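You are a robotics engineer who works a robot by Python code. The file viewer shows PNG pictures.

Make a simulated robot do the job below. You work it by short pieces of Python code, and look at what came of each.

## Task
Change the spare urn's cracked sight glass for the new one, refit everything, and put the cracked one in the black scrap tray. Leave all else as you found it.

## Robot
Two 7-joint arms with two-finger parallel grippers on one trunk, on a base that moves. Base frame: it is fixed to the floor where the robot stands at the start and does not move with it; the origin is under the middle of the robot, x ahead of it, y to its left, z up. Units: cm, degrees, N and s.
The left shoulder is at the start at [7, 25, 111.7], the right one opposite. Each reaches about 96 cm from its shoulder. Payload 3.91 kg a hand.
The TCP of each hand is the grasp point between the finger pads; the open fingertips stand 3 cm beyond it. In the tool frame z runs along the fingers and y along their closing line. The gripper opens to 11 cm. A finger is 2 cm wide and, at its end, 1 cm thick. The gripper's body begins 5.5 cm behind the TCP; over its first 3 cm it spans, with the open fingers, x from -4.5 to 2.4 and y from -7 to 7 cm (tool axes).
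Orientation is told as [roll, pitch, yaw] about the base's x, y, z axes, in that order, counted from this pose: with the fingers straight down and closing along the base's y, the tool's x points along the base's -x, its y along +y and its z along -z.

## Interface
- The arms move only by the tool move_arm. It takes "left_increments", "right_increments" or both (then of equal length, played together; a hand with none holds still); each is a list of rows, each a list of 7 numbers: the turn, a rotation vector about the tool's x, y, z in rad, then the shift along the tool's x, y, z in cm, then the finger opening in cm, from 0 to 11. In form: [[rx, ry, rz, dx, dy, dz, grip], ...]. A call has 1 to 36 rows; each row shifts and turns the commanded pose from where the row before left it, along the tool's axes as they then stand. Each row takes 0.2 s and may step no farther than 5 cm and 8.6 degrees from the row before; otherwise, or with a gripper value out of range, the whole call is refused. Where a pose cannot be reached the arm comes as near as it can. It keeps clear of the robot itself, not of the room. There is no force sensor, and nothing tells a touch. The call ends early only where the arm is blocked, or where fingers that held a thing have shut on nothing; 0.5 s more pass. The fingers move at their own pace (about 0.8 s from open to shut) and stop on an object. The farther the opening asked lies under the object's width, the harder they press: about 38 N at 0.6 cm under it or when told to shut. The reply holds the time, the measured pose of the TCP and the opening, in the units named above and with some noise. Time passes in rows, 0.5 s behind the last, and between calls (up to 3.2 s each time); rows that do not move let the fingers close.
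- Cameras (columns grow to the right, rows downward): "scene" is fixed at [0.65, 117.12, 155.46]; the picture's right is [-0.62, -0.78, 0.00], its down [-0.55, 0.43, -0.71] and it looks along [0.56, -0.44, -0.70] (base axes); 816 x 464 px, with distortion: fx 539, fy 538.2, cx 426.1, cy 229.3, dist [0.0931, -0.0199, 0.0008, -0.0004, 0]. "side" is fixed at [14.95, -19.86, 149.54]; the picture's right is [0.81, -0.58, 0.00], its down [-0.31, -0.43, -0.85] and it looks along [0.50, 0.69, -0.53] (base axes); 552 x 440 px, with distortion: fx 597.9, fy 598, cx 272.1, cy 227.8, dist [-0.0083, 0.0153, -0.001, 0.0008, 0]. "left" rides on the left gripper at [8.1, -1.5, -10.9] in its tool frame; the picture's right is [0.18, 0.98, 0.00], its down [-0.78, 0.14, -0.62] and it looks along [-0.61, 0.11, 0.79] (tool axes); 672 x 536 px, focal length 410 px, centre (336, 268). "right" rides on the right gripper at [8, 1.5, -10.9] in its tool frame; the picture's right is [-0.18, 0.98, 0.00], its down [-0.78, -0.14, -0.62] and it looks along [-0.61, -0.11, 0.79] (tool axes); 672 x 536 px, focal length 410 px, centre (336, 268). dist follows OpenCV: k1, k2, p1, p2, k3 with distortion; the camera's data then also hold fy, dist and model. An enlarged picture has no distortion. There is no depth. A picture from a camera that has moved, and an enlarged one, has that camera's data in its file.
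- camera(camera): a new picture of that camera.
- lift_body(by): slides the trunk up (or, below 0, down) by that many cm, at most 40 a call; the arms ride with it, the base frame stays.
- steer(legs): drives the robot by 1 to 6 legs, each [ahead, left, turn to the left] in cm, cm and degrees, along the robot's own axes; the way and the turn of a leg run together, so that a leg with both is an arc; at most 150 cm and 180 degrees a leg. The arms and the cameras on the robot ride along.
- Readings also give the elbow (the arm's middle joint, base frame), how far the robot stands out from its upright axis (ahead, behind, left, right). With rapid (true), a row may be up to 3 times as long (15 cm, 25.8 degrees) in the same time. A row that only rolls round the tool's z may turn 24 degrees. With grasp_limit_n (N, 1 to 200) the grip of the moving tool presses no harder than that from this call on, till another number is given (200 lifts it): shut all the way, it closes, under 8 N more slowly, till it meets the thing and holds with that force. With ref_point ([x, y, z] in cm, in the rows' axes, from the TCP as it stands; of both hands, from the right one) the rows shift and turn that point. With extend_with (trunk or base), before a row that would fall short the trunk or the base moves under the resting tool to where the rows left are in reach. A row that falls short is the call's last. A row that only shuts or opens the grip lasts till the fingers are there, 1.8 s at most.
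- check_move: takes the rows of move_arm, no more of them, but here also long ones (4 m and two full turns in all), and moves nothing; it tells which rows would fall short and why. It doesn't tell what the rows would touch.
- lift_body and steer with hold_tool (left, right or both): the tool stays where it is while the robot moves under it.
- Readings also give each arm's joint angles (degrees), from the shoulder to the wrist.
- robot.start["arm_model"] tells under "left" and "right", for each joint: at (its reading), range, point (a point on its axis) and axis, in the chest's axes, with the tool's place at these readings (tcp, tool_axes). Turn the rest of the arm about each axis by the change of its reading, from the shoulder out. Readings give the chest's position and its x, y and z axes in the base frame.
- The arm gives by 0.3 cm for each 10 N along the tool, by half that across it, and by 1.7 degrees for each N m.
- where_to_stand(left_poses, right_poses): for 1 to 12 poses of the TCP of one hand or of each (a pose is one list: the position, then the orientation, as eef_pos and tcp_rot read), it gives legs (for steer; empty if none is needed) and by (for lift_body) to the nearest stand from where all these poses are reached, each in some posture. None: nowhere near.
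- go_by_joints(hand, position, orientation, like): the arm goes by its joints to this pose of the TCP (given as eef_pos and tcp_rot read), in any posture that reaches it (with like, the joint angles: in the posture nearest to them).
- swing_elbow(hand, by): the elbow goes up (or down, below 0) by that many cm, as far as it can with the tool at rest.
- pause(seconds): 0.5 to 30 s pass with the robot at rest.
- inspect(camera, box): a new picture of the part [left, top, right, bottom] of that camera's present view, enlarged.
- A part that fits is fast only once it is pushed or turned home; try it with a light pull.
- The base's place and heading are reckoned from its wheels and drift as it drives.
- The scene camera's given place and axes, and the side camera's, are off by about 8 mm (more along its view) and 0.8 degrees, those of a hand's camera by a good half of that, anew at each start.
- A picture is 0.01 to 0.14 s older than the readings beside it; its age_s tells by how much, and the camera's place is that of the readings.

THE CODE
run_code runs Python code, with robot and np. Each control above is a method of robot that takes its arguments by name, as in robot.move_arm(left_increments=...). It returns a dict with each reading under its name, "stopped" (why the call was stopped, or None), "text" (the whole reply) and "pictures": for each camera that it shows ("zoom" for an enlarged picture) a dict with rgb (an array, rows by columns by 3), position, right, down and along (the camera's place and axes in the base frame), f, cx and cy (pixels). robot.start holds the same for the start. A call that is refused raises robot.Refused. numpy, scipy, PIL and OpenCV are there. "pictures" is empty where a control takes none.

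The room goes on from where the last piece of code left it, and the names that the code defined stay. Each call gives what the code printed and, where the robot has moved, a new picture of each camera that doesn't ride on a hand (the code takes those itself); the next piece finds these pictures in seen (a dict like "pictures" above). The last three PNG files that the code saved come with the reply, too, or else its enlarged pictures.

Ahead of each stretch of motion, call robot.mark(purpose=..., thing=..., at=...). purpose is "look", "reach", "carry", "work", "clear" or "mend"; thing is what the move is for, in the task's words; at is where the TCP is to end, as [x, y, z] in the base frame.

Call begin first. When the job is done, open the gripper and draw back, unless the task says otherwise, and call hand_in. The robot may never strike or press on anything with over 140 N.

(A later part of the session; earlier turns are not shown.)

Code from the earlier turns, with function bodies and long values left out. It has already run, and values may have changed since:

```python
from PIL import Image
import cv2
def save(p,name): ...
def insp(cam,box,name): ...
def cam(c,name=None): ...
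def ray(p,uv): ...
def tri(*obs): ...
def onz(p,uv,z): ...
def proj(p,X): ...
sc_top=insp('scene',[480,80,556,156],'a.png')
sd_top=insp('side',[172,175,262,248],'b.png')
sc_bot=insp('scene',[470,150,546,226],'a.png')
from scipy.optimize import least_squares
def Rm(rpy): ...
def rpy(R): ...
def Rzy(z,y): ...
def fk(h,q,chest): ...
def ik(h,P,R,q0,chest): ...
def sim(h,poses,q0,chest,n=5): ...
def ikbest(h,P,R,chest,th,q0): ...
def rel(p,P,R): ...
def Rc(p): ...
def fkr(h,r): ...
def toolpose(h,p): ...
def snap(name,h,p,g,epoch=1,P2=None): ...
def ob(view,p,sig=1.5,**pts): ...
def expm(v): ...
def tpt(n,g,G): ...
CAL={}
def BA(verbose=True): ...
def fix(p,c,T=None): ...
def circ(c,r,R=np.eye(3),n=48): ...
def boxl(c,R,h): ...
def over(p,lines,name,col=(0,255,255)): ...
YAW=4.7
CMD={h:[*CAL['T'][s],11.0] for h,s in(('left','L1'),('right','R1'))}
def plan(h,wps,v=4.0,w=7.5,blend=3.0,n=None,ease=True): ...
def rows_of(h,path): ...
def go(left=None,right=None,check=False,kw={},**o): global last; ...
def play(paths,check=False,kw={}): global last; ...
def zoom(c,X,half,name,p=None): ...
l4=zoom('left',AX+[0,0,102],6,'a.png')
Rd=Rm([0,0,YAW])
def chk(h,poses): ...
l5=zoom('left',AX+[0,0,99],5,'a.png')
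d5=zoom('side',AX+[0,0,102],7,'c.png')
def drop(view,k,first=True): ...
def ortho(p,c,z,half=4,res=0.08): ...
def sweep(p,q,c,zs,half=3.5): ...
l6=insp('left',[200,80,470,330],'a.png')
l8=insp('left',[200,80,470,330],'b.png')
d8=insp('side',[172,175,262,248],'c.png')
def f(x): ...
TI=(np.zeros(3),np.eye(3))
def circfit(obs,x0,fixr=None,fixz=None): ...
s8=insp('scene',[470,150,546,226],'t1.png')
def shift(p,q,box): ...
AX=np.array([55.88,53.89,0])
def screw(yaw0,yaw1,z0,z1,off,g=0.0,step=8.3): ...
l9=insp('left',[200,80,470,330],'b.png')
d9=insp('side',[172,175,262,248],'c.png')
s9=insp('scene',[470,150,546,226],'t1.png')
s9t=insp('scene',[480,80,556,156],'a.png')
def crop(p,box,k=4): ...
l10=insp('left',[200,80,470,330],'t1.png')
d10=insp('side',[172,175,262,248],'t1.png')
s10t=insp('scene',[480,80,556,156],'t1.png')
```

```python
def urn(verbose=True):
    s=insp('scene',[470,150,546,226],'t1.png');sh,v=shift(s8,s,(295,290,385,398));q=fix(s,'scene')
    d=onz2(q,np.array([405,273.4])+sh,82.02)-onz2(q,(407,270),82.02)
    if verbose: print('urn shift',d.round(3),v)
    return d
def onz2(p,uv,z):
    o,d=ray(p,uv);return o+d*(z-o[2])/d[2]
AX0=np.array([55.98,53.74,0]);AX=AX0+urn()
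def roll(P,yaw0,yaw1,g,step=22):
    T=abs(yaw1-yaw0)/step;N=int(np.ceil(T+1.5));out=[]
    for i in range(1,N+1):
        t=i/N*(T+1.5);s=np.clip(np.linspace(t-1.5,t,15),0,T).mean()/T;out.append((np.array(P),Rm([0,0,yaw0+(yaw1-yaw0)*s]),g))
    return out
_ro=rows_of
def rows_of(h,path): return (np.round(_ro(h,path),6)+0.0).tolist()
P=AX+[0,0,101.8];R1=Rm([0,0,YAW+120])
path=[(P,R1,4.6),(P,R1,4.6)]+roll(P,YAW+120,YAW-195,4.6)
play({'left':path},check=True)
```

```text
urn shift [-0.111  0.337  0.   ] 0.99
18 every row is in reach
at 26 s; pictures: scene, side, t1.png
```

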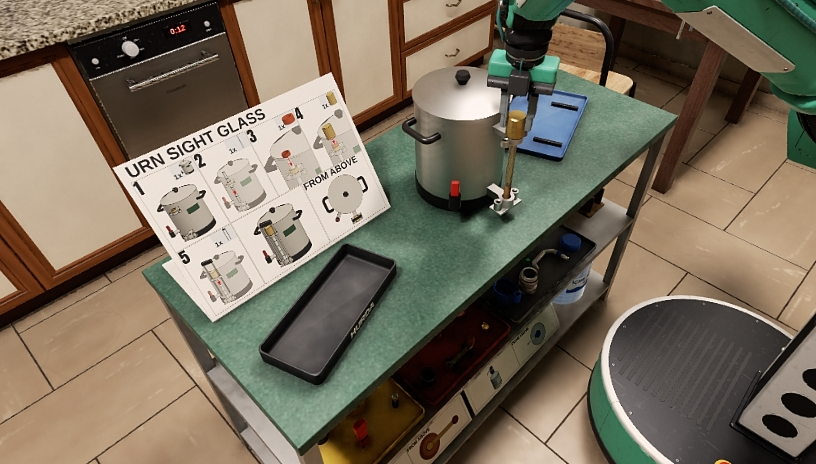

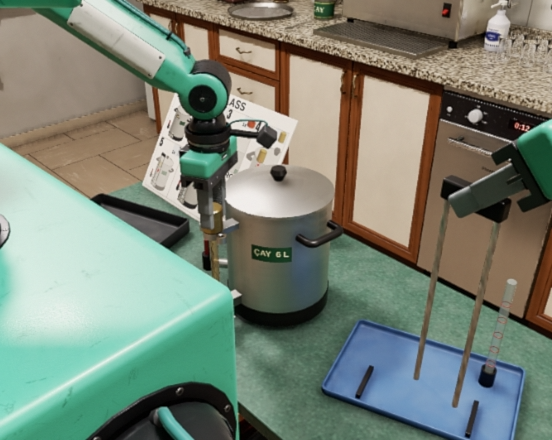

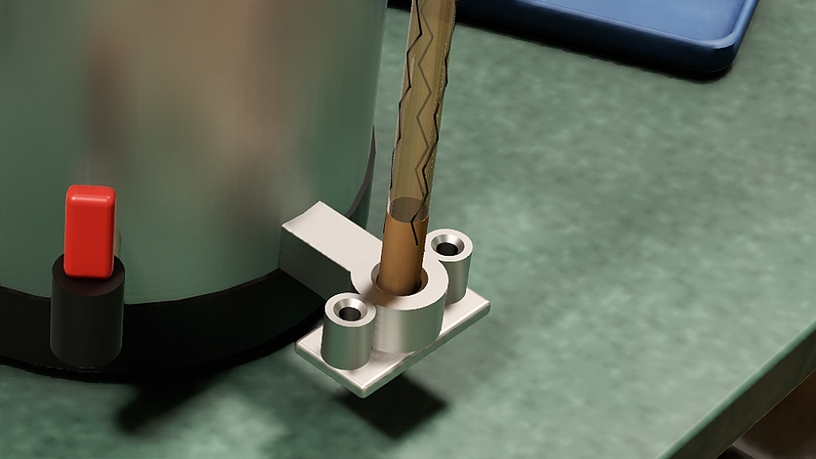

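```python
robot.mark(purpose='work',thing='brass cap of the sight glass',at=P.round(1).tolist())
play({'left':path})
l11=insp('left',[200,80,470,330],'a.png');print(toolpose('left',l11)[0]-CMD['left'][0]);urn()
s11t=insp('scene',[480,80,556,156],'b.png');d11=insp('side',[172,175,262,248],'c.png')
```

```text
rows 18 t 30.1 stopped None chest z 119.79
left cmd [ 55.87  54.08 101.8 ] meas-cmd [-0.1   0.11 -0.17] drot [ 0.13  0.18 -0.2 ] grip 4.58 q [-51.7, 126.8, 43.5, 116.8, 104.0, -68.4, -149.1]
[-0.09712536  0.1067409  -0.14928505]
urn shift [-0.116  0.346  0.   ] 0.98
at 30 s; pictures: scene, side, t1.png, b.png, c.png
```

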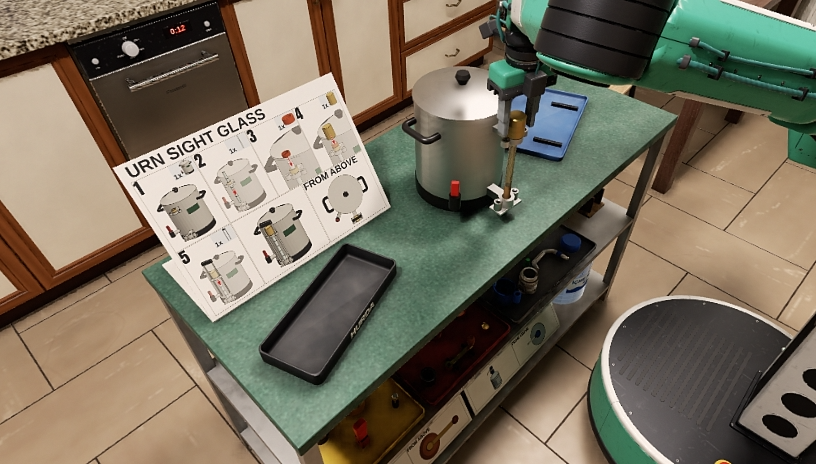

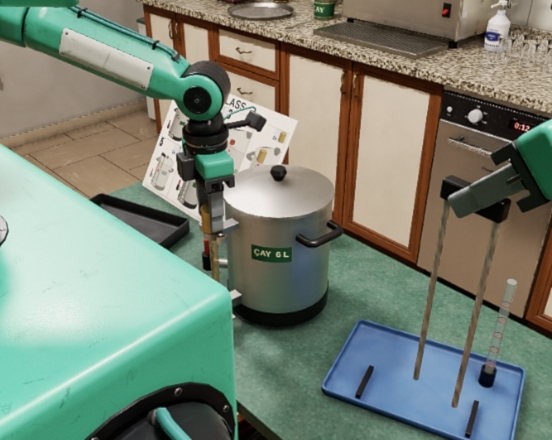

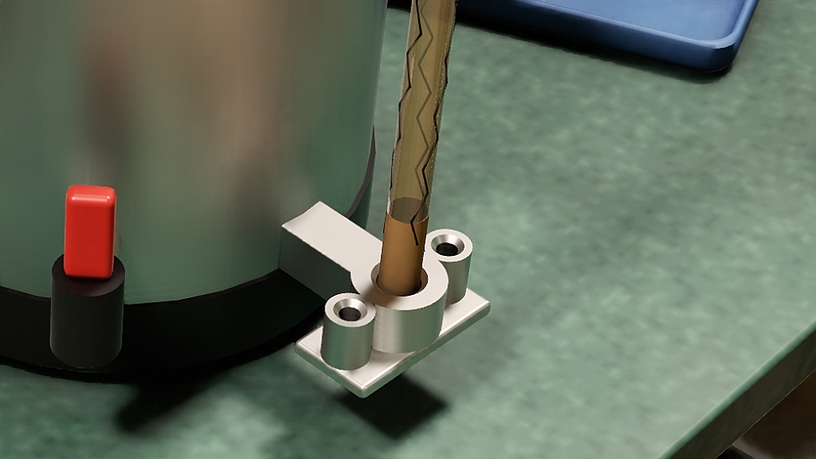

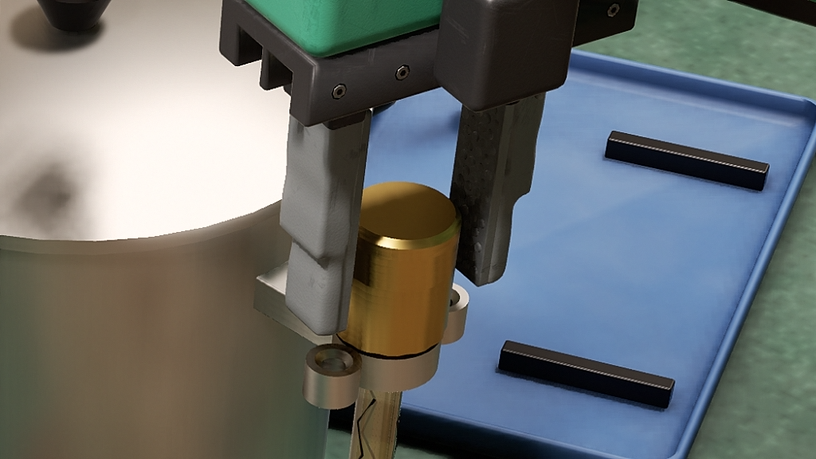

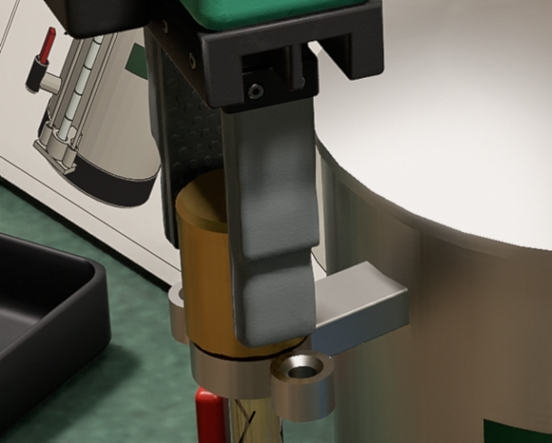

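```python
from scipy.ndimage import map_coordinates
def edgepts(p,c,z,r,wid=6,n=60,arc=(0,360),thr=4):
    im=cv2.GaussianBlur(np.asarray(p['rgb']).astype(np.float32),(0,0),0.9);out=[]
    for a in np.radians(np.linspace(*arc,n,endpoint=False)):
        d=np.array([np.cos(a),np.sin(a),0]);X=np.array([c[0],c[1],z])+r*d
        u=proj(p,X);t=proj(p,X+0.01*np.array([-d[1],d[0],0]))-u;nn=np.array([t[1],-t[0]])/np.linalg.norm(t)
        s=np.arange(-wid,wid+.01,.25);xy=u+np.outer(s,nn)
        v=np.stack([map_coordinates(im[...,k],[xy[:,1],xy[:,0]],order=1) for k in range(3)],1)
        g=np.linalg.norm(v[4:]-v[:-4],axis=1);i=int(np.argmax(g))
        if g[i]>thr and 0<i<len(g)-1: out.append(xy[i+2])
    return out
def cfit(p,x0,fixr=None,fixz=None,wids=(8,4,2.5),arc=(0,360),thr=4):
    x=np.array(x0,float)
    for w in wids:
        pts=edgepts(p,x[:2],x[2],x[3],w,arc=arc,thr=thr);D=np.array([ray(p,uv)[1] for uv in pts]);o=p['position']
        def f(x):
            X=o+D*((x[2]-o[2])/D[:,2])[:,None];r=list((np.linalg.norm(X[:,:2]-x[:2],axis=1)-x[3])*100)
            if fixr is not None: r.append(1e4*(x[3]-fixr))
            if fixz is not None: r.append(1e4*(x[2]-fixz))
            return r
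        s=least_squares(f,x,loss='soft_l1');x=s.x
    return x.round(3),len(pts),np.median(np.abs(s.fun)).round(2)
q=fix(l11,'left',TI)
c=cfit(q,[0.05,0.05,.3,1.545],fixr=1.545,wids=(12,6,3));print(c)
over(q,[circ(c[0][:3],c[0][3])],'a.png')
print(cfit(fix(l9,'left',TI),[-.17,0,.4,1.545],fixr=1.545),cfit(fix(l6,'left',TI),[-.11,0,.2,1.545],fixr=1.545))
print(cfit(fix(s9t,'scene'),[55.89,53.91,101.36,1.545],fixz=101.36),cfit(fix(l5,'left',CAL['T']['L5']),[56,53.75,101.31,1.545],fixz=101.31),cfit(fix(l4,'left',CAL['T']['L2']),[56,53.75,101.31,1.545],fixz=101.31),cfit(fix(d5,'side'),[56,53.75,101.31,1.545],fixz=101.31,wids=(4,3)))
```

```text
(array([0.215, 0.066, 0.228, 1.545]), 57, np.float64(0.3))
(array([-0.175, -0.015,  0.401,  1.545]), 55, np.float64(0.47)) (array([-0.065, -0.022,  0.124,  1.545]), 56, np.float64(0.76))
(array([ 55.955,  53.88 , 101.36 ,   1.546]), 57, np.float64(0.77)) (array([ 56.06 ,  53.755, 101.31 ,   1.556]), 59, np.float64(0.39)) (array([ 56.101,  53.726, 101.31 ,   1.549]), 55, np.float64(0.7)) (array([ 56.026,  53.849, 101.31 ,   1.545]), 49, np.float64(1.31))
at 30 s; pictures: a.png
```

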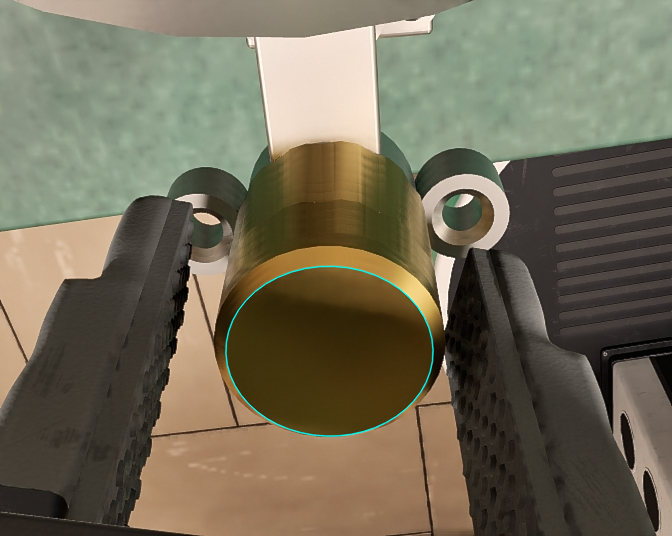

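```python
CMD['left'][0]=CMD['left'][0]+[-.1,.11,-.16]
AX=np.array([55.94,54.09,0]);P=AX+[0,0,101.75];R1=Rm([0,0,YAW-195]);P2=P+[0,0,.2]
play({'left':[(P,R1,4.6),(P,R1,0),(P2,R1,0)]+roll(P2,YAW-195,YAW,0,18)})
l12=insp('left',[200,80,470,330],'b.png');print(toolpose('left',l12)[0]-CMD['left'][0]);urn()
d12=insp('side',[172,175,262,248],'t1.png');s12t=insp('scene',[480,80,556,156],'t1.png')
Image.fromarray(np.vstack([np.hstack([crop(p,(180,310,330,410),3) for p in(d11,d12)]),np.hstack([crop(p,(320,300,470,400),3) for p in(s11t,s12t)])])).save('a.png');save(l12,'b.png')
print(cfit(fix(l12,'left',TI),[0,0,.4,1.545],fixr=1.545))
```

```text
rows 16 t 33.9 stopped None chest z 119.8
left cmd [ 55.94  54.09 101.95] meas-cmd [-0.11 -0.09 -0.1 ] drot [-0.01  0.1  -0.  ] grip 3.42 q [-42.6, 135.4, 29.6, 116.5, 112.1, -58.0, 42.3]
[-0.01583457  0.09975173  0.0220837 ]
urn shift [-0.128  0.304  0.   ] 0.99
(array([ 0.045, -0.017,  0.287,  1.545]), 58, np.float64(0.51))
at 34 s; pictures: scene, side, t1.png, a.png, b.png
```

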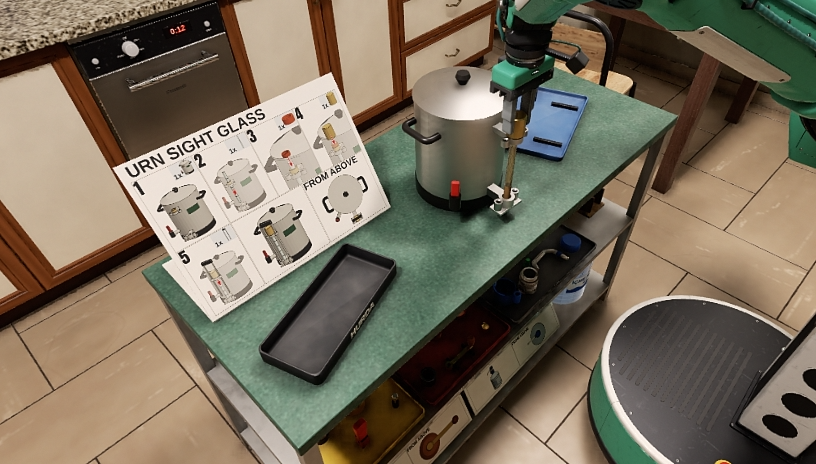

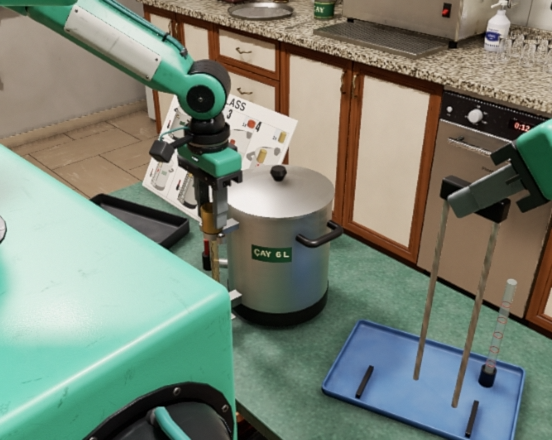

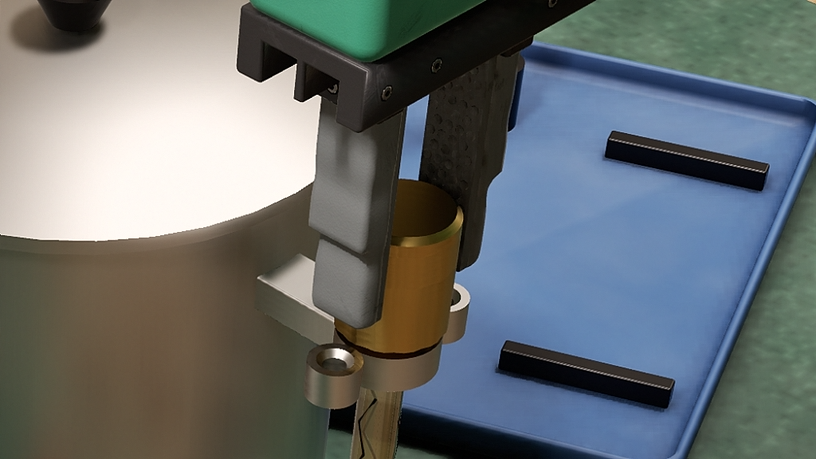

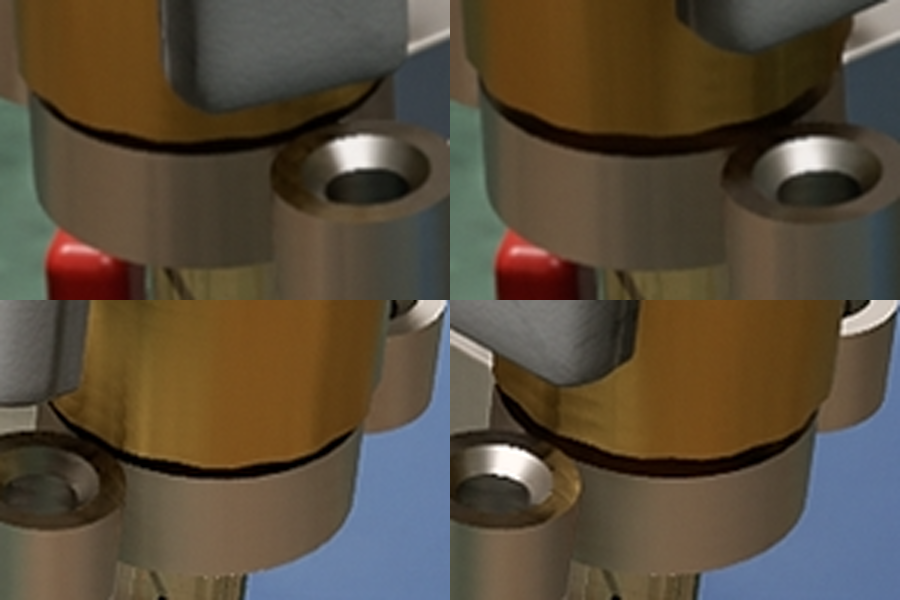

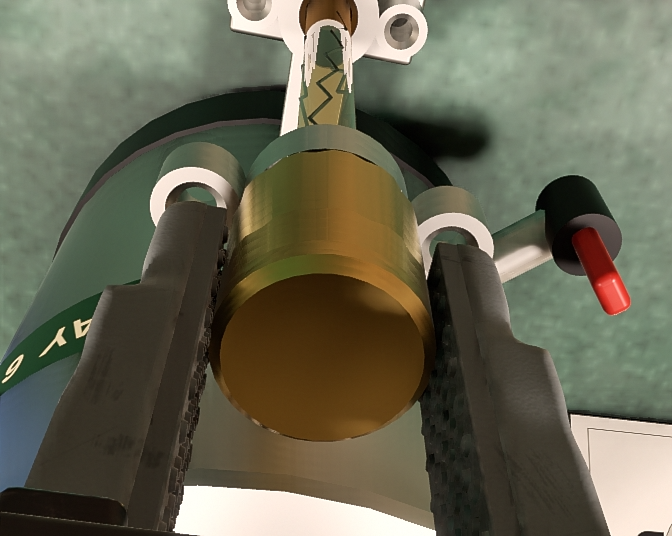

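```python
P3=P2+[0,0,.17]
play({'left':[(P3,Rm([0,0,YAW+6]),0)]+roll(P3,YAW+6,YAW+120,0,18)})
l13=insp('left',[200,80,470,330],'b.png');print(toolpose('left',l13)[0]-CMD['left'][0]);urn()
d13=insp('side',[172,175,262,248],'t1.png');s13t=insp('scene',[480,80,556,156],'t1.png')
Image.fromarray(np.vstack([np.hstack([crop(p,(180,310,330,410),3) for p in(d12,d13)]),np.hstack([crop(p,(320,300,470,400),3) for p in(s12t,s13t)])])).save('a.png');save(l13,'b.png')
print('cap',shift(s9t,s13t,(355,170,455,260)),'ring',shift(s9t,s13t,(300,350,365,410)))
```

```text
rows 9 t 36.0 stopped None chest z 119.55
left cmd [ 55.94  54.09 102.12] meas-cmd [-0.04 -0.1  -0.28] drot [0.11 0.2  0.  ] grip 3.42 q [-41.5, 136.5, 28.1, 116.6, 113.3, -56.8, 161.6]
[-0.11547981 -0.02974741 -0.12664987]
urn shift [-0.14   0.268  0.   ] 0.99
cap (array([ 0.27, -1.98], dtype=float32), 0.98) ring (array([-0.51,  1.83], dtype=float32), 0.94)
at 36 s; pictures: scene, side, t1.png, a.png, b.png
```

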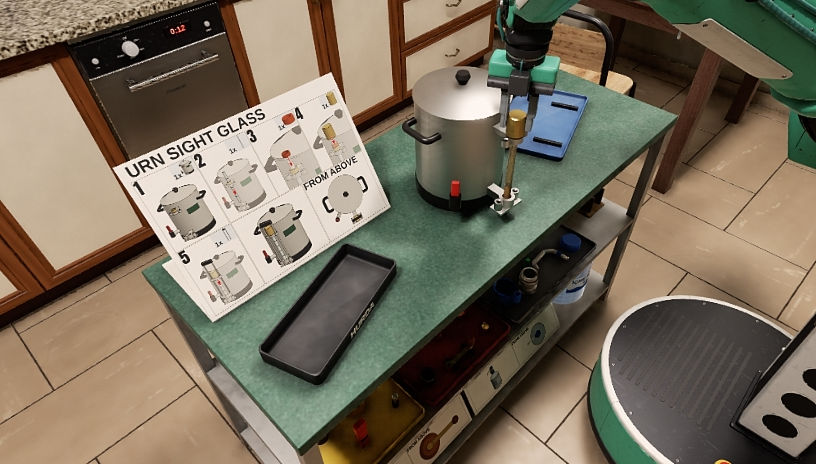

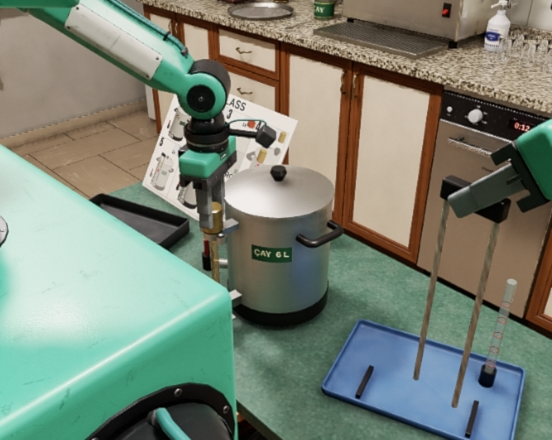

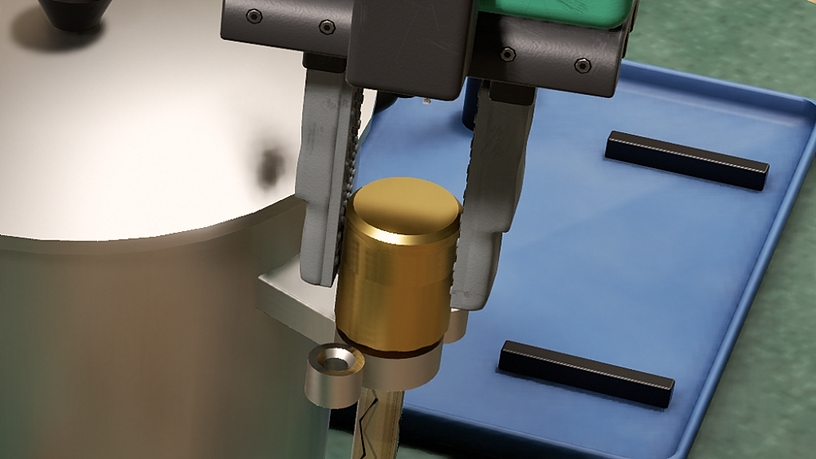

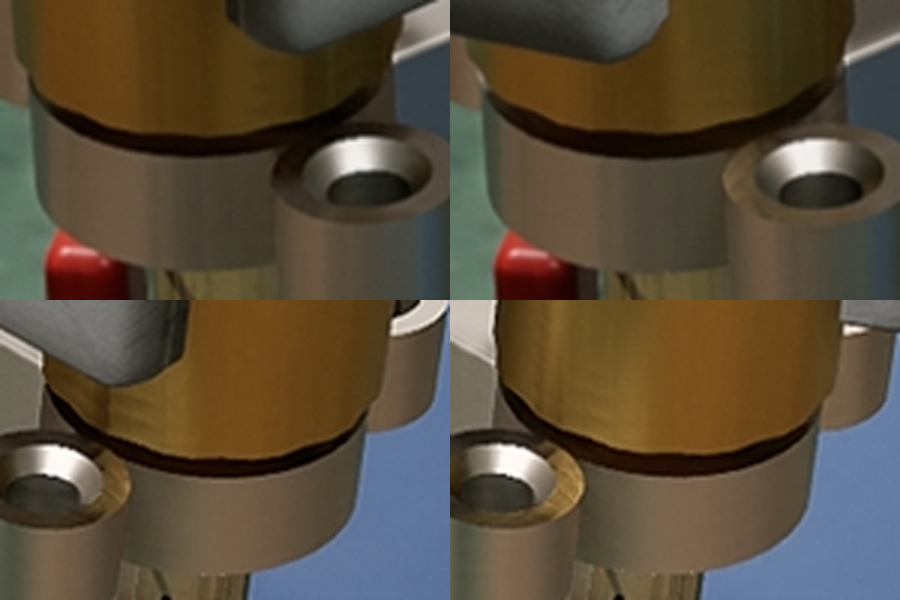

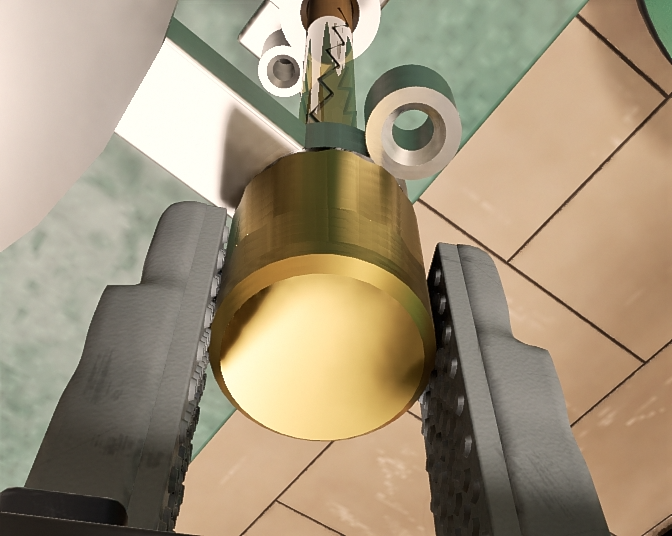

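```python
AX=np.array([55.92,54.04,0]);P=AX+[0,0,101.92];Ra=Rm([0,0,YAW+120]);Rb=Rm([0,0,YAW-195]);P2=P+[0,0,.3]
play({'left':[(P,Ra,4.6),(P,Ra,4.6)]+roll(P,YAW+120,YAW-195,4.6)+[(P,Rb,0),(P2,Rm([0,0,YAW-189]),0)]+roll(P2,YAW-189,YAW,0,18)})
l14=insp('left',[200,80,470,330],'b.png');print(toolpose('left',l14)[0]-CMD['left'][0]);urn()
d14=insp('side',[172,175,262,248],'t1.png');s14t=insp('scene',[480,80,556,156],'t1.png')
Image.fromarray(np.vstack([np.hstack([crop(p,(180,310,330,410),3) for p in(d13,d14)]),np.hstack([crop(p,(320,300,470,400),3) for p in(s13t,s14t)])])).save('a.png');save(l14,'b.png')
print('cap',shift(s12t,s14t,(400,175,462,260)),'ring',shift(s12t,s14t,(300,350,365,410)))
print(cfit(fix(l14,'left',TI),[0,0,.4,1.545],fixr=1.545))
```

```text
rows 32 t 43.3 stopped None chest z 119.53
left cmd [ 55.92  54.04 102.22] meas-cmd [-0.24 -0.15 -0.25] drot [-0.01  0.1   0.4 ] grip 3.39 q [-41.6, 135.9, 28.6, 116.8, 113.0, -57.3, 42.2]
[-0.06819047 -0.11716113 -0.11965349]
urn shift [-0.141  0.224  0.   ] 0.98
cap (array([ 2.73, -4.99], dtype=float32), 0.93) ring (array([ 1.88, -0.97], dtype=float32), 0.96)
(array([-0.048, -0.019,  0.283,  1.545]), 57, np.float64(0.75))
at 43 s; pictures: scene, side, t1.png, a.png, b.png
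```

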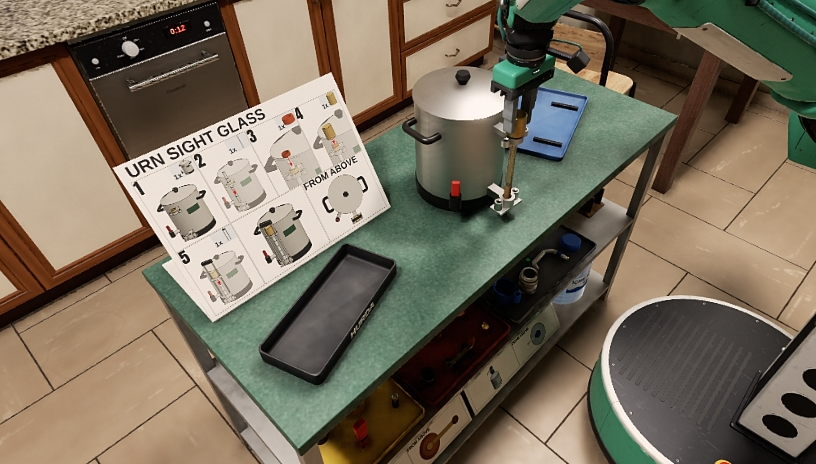

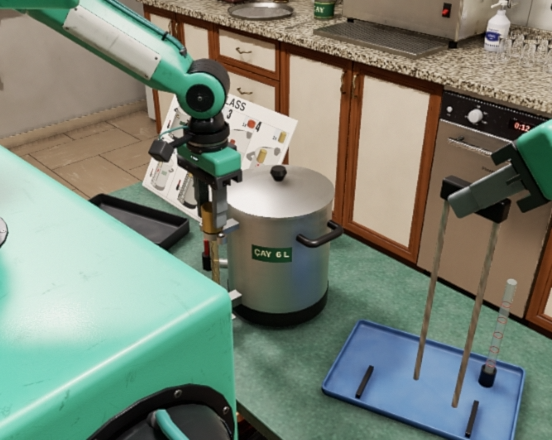

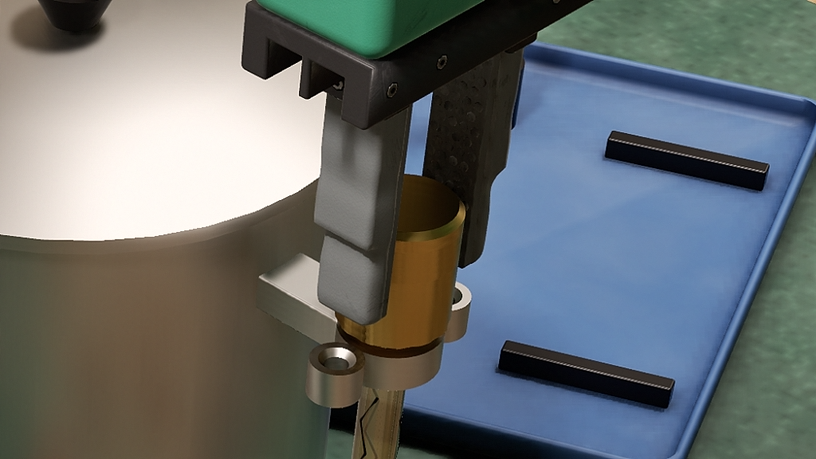

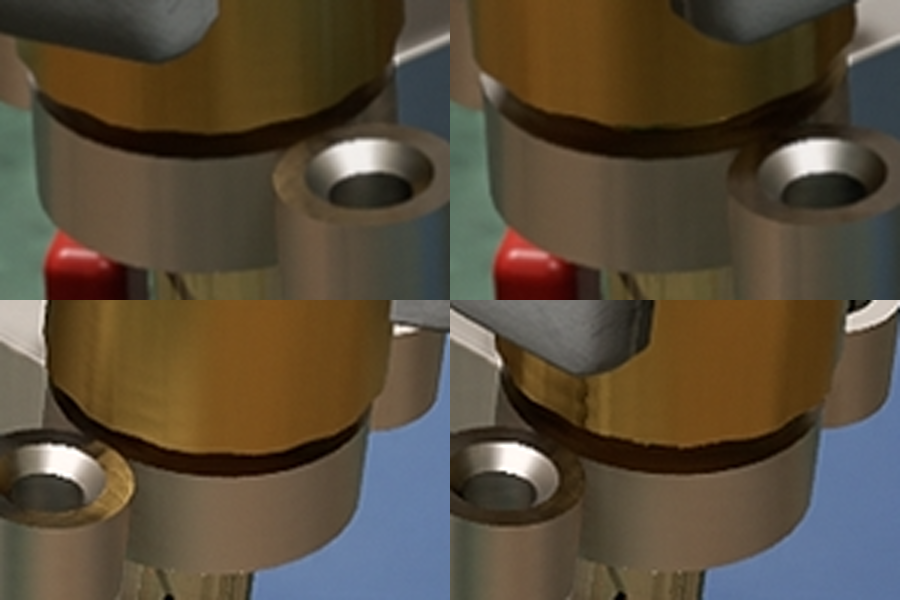

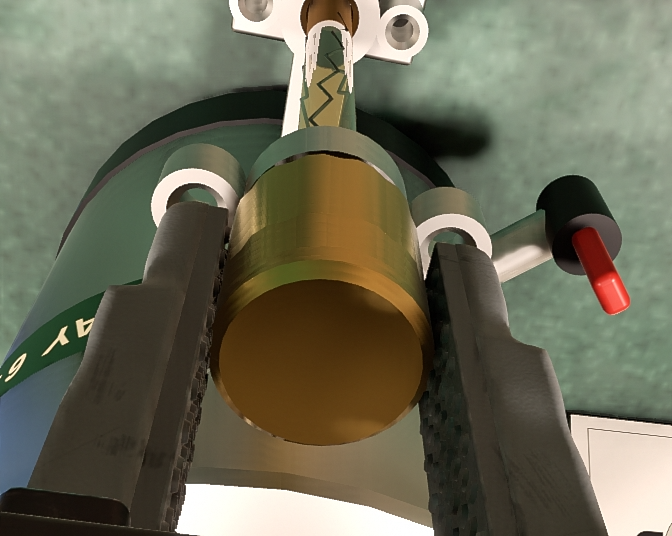

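```python
P3=P2+[0,0,.1]
play({'left':[(P3,Rm([0,0,YAW+6]),0)]+roll(P3,YAW+6,YAW+120,0,18)})
l15=insp('left',[200,80,470,330],'b.png');print(toolpose('left',l15)[0]-CMD['left'][0]);urn()
d15=insp('side',[172,175,262,248],'t1.png');s15t=insp('scene',[480,80,556,156],'t1.png')
Image.fromarray(np.vstack([np.hstack([crop(p,(180,310,330,410),3) for p in(d14,d15)]),np.hstack([crop(p,(320,300,470,400),3) for p in(s14t,s15t)])])).save('a.png');save(l15,'b.png')
print('cap',shift(s13t,s15t,(355,170,455,260)),'ring',shift(s13t,s15t,(300,350,365,410)))
```

```text
rows 9 t 45.4 stopped None chest z 119.66
left cmd [ 55.92  54.04 102.32] meas-cmd [ 0.03 -0.02 -0.24] drot [0.05 0.28 0.1 ] grip 3.39 q [-41.2, 136.8, 27.7, 116.5, 113.8, -56.5, 161.4]
[ 0.09343081 -0.0489502  -0.1316432 ]
urn shift [-0.146  0.294  0.   ] 0.98
cap (array([-0.93, -3.92], dtype=float32), 0.98) ring (array([-0.96,  0.07], dtype=float32), 0.95)
at 45 s; pictures: scene, side, t1.png, a.png, b.png
```

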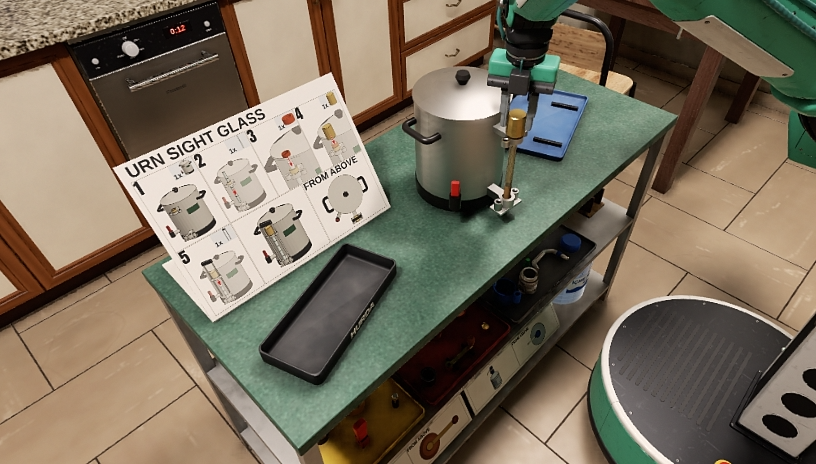

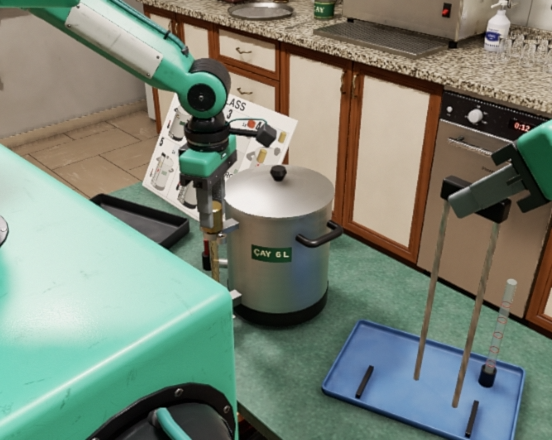

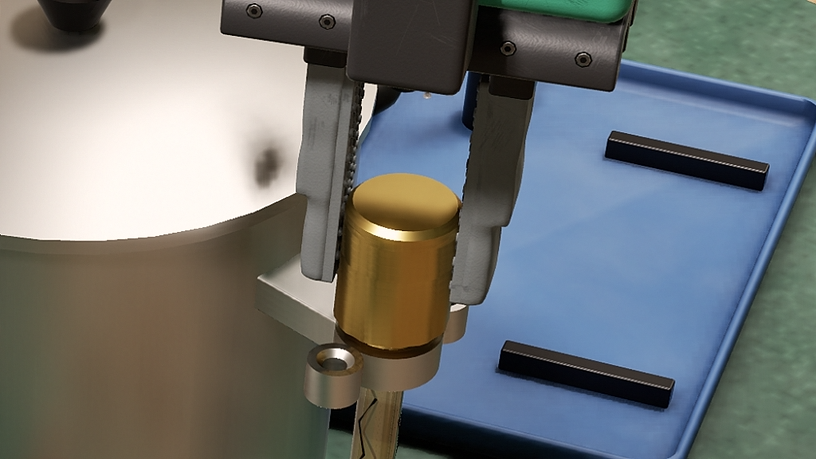

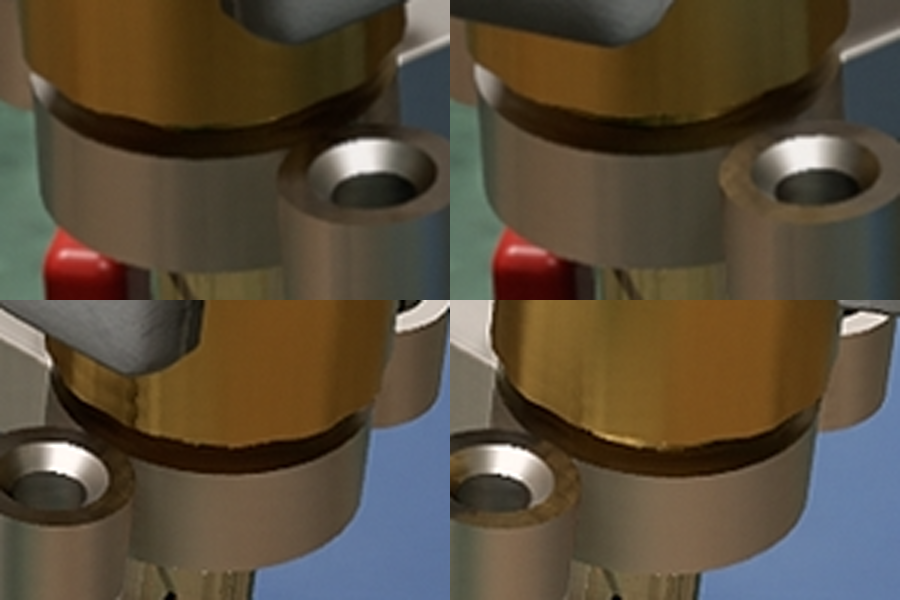

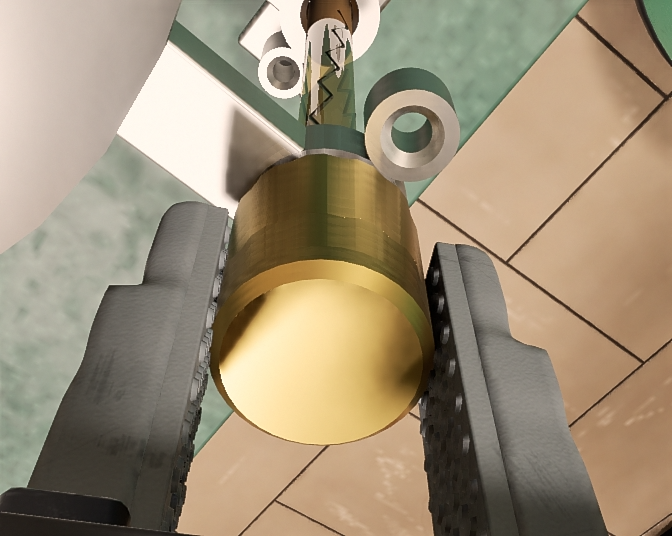

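```python
AX=np.array([55.93,54.07,0]);P=AX+[0,0,102.05];P2=P+[0,0,.33]
play({'left':[(P,Ra,4.6),(P,Ra,4.6)]+roll(P,YAW+120,YAW-195,4.6)+[(P,Rb,0),(P2,Rm([0,0,YAW-189]),0)]+roll(P2,YAW-189,YAW,0,18)})
l16=insp('left',[200,80,470,330],'b.png');print(toolpose('left',l16)[0]-CMD['left'][0]);urn()
d16=insp('side',[172,175,262,248],'t1.png');s16t=insp('scene',[480,80,556,156],'t1.png')
Image.fromarray(np.vstack([np.hstack([crop(p,(180,310,330,410),3) for p in(d15,d16)]),np.hstack([crop(p,(320,300,470,400),3) for p in(s15t,s16t)])])).save('a.png');save(l16,'b.png')
print('cap',shift(s14t,s16t,(400,170,464,255)),'ring',shift(s14t,s16t,(300,350,365,410)))
print(cfit(fix(l16,'left',TI),[0,0,.4,1.545],fixr=1.545))
```

```text
rows 32 t 52.8 stopped None chest z 119.62
left cmd [ 55.93  54.07 102.38] meas-cmd [-0.27 -0.08 -0.22] drot [-0.02  0.2   0.3 ] grip 3.43 q [-43.0, 134.0, 31.1, 116.9, 111.2, -59.5, 43.1]
[-0.24569079 -0.12350353 -0.21647504]
urn shift [-0.201  0.19   0.   ] 0.99
cap (array([ 3.  , -3.73], dtype=float32), 0.92) ring (array([1.74, 0.14], dtype=float32), 0.98)
(array([-0.148, -0.015,  0.331,  1.545]), 57, np.float64(0.35))
at 53 s; pictures: scene, side, t1.png, a.png, b.png
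```

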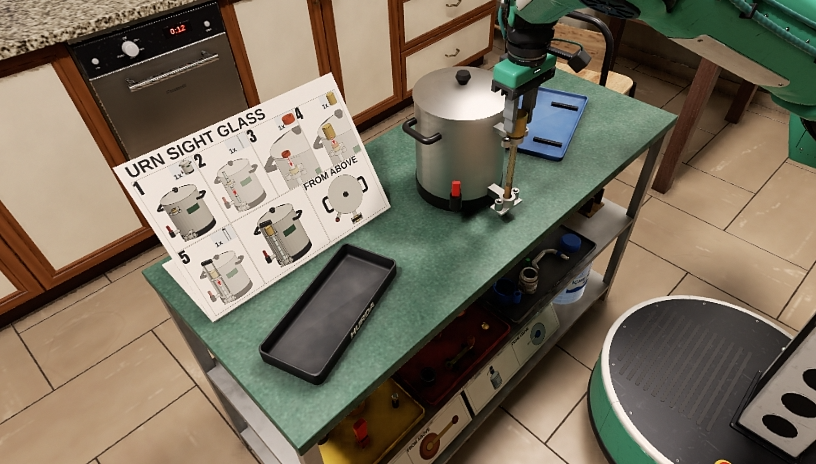

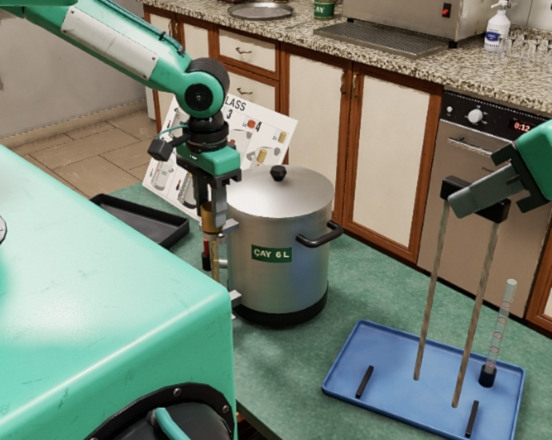

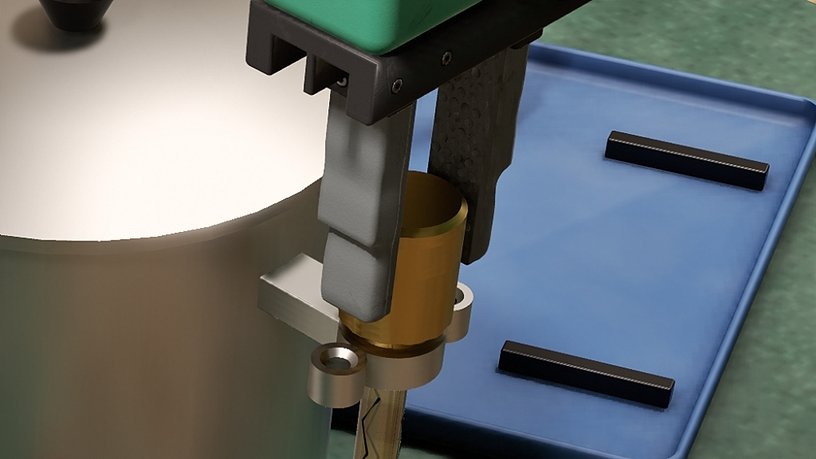

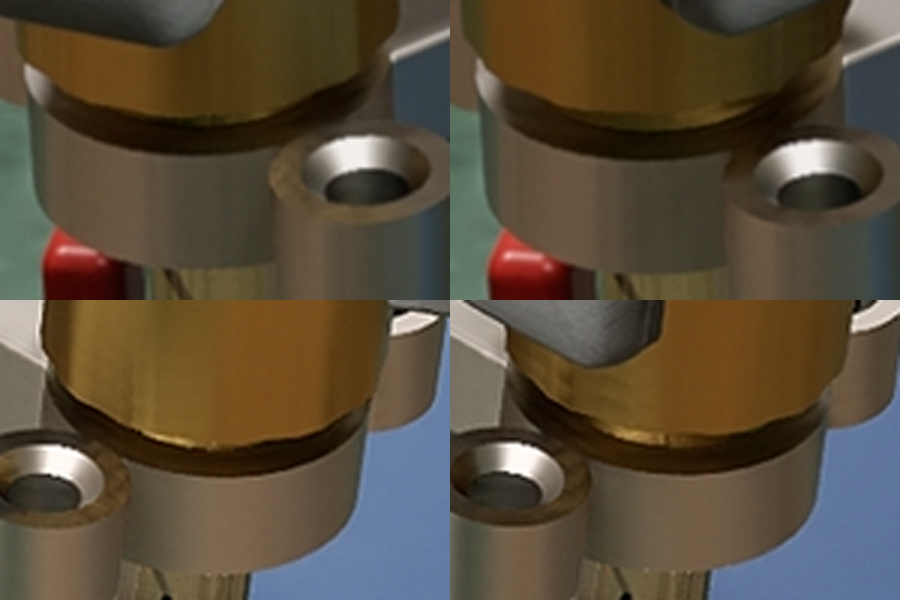

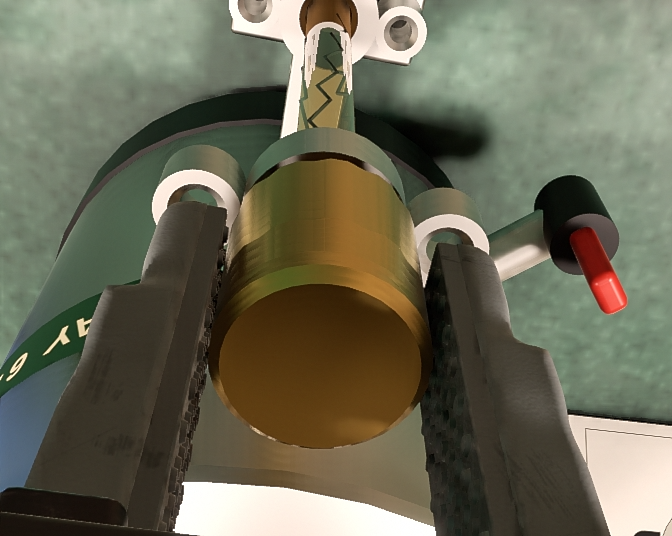

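```python
P3=P2+[0,0,.08]
for e in (150,145,140,132,124):
    path=[(P3,Rm([0,0,YAW+6]),0)]+roll(P3,YAW+6,YAW+e,0,18)
    t=robot.check_move(left_increments=rows_of('left',path))['text'];print(e,t)
    if t.startswith('every'): break
play({'left':path});Yend=e
l17=insp('left',[200,80,470,330],'b.png');print(toolpose('left',l17)[0]-CMD['left'][0]);urn()
d17=insp('side',[172,175,262,248],'t1.png');s17t=insp('scene',[480,80,556,156],'t1.png')
Image.fromarray(np.vstack([np.hstack([crop(p,(180,310,330,410),3) for p in(d16,d17)]),np.hstack([crop(p,(320,300,470,400),3) for p in(s16t,s17t)])])).save('a.png');save(l17,'b.png')
print('cap',shift(s15t,s17t,(355,165,455,255)),'ring',shift(s15t,s17t,(300,350,365,410)))
```

```text
150 left hand would fall short: row 10, 11 (row 10: joint 2, 7 at its end (1 is at the shoulder); short by 0.2 cm and 4.0 degrees; another posture of the arm reaches the last pose; with extend_with the robot looks for a place from which the rows are in reach)
145 left hand would fall short: row 11 (row 11: joint 2, 7 at its end (1 is at the shoulder); short by 0.2 cm and 5.0 degrees; another posture of the arm reaches the last pose; with extend_with the robot looks for a place from which the rows are in reach)
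140 every row is in reach
rows 10 t 55.2 stopped None chest z 119.73
left cmd [ 55.93  54.07 102.46] meas-cmd [0.05 0.09 0.03] drot [-0.39 -0.21 -0.  ] grip 3.43 q [-35.1, 146.7, 16.4, 116.5, 125.6, -46.4, 173.0]
[0.08011215 0.00677847 0.15144473]
urn shift [-0.266  0.429  0.   ] 0.98
cap (array([  0.49, -11.26], dtype=float32), 0.87) ring (array([0.31, 3.75], dtype=float32), 0.97)
at 55 s; pictures: scene, side, t1.png, a.png, b.png
```

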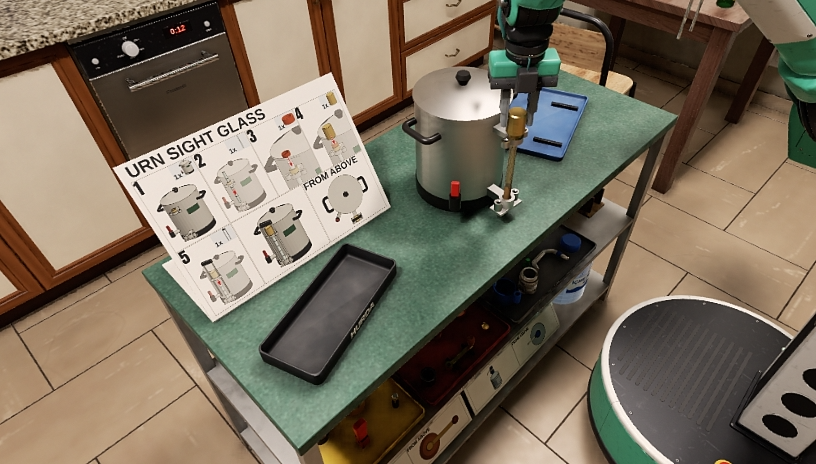

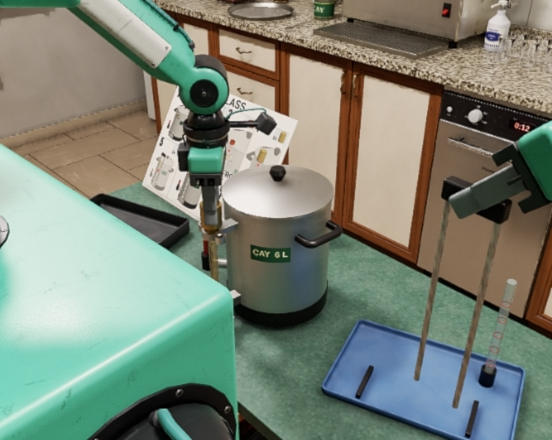

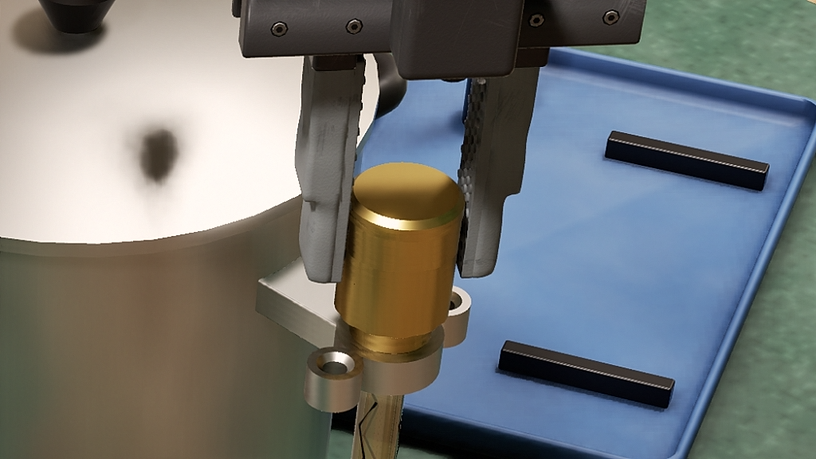

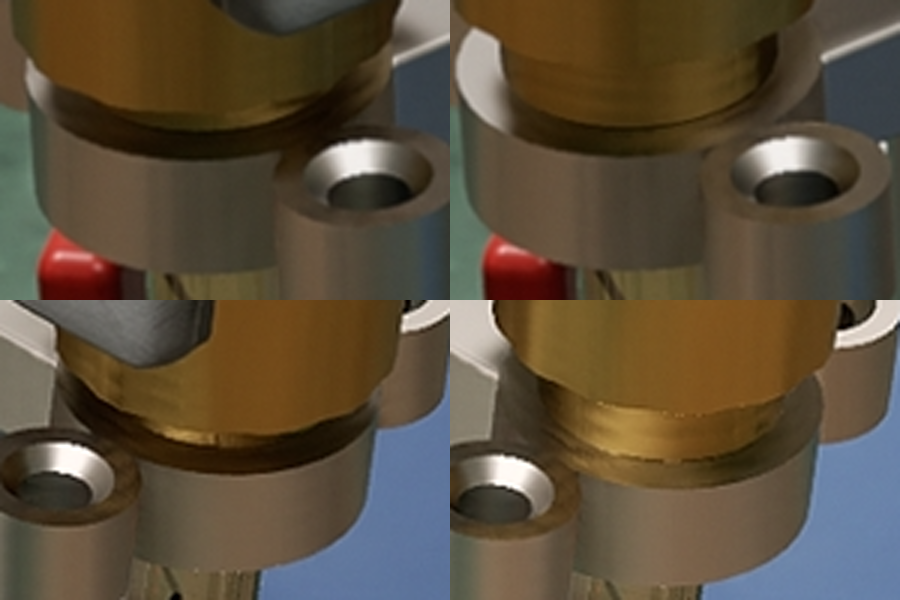

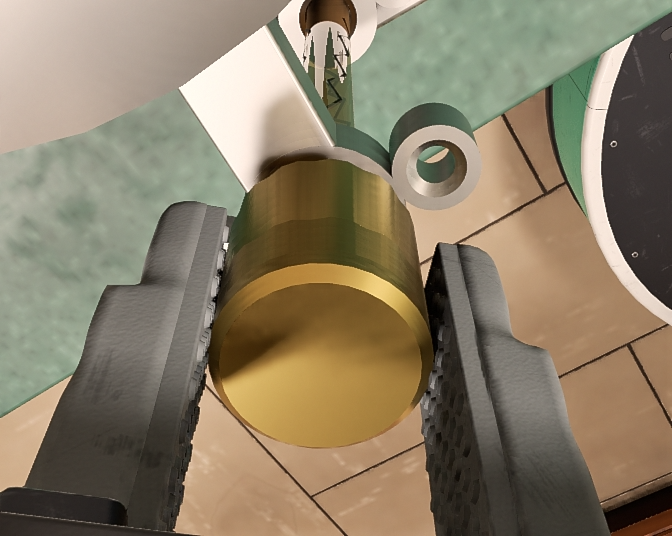

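```python
Pcap=np.array([52.5,72.5,0]);Pseal=np.array([52,66.,0])
robot.mark(purpose='carry',thing='brass cap of the sight glass',at=(Pcap+[0,0,80.4]).tolist())
P=CMD['left'][0]+[-.08,0,0]
path=plan('left',[(P+[0,0,5.5],Rm([0,0,YAW+115]),0,1.3),(Pcap+[0,-2,106],Rm([0,0,YAW+55]),0),(Pcap+[0,0,84],Rd,0),(Pcap+[0,0,80.5],Rd,0,1.0)],blend=2.5)
play({'left':path},check=True)
play({'left':path})
l18=insp('left',[200,80,470,330],'t1.png');print(toolpose('left',l18)[0]-CMD['left'][0])
s18=zoom('scene',Pcap+[0,0,78],5,'a.png');d18=insp('side',[172,175,262,248],'b.png');save(l18,'c.png')
```

```text
26 every row is in reach
rows 26 t 60.9 stopped None chest z 119.56
left cmd [52.5 72.5 80.5] meas-cmd [-0.04  0.09 -0.02] drot [-0.22  0.18  0.4 ] grip 3.43 q [-63.7, 124.9, 16.4, 97.9, 103.8, -38.2, 20.8]
[ 0.05018915 -0.10911555  0.03965979]
at 61 s; pictures: scene, side, a.png, b.png, c.png
```

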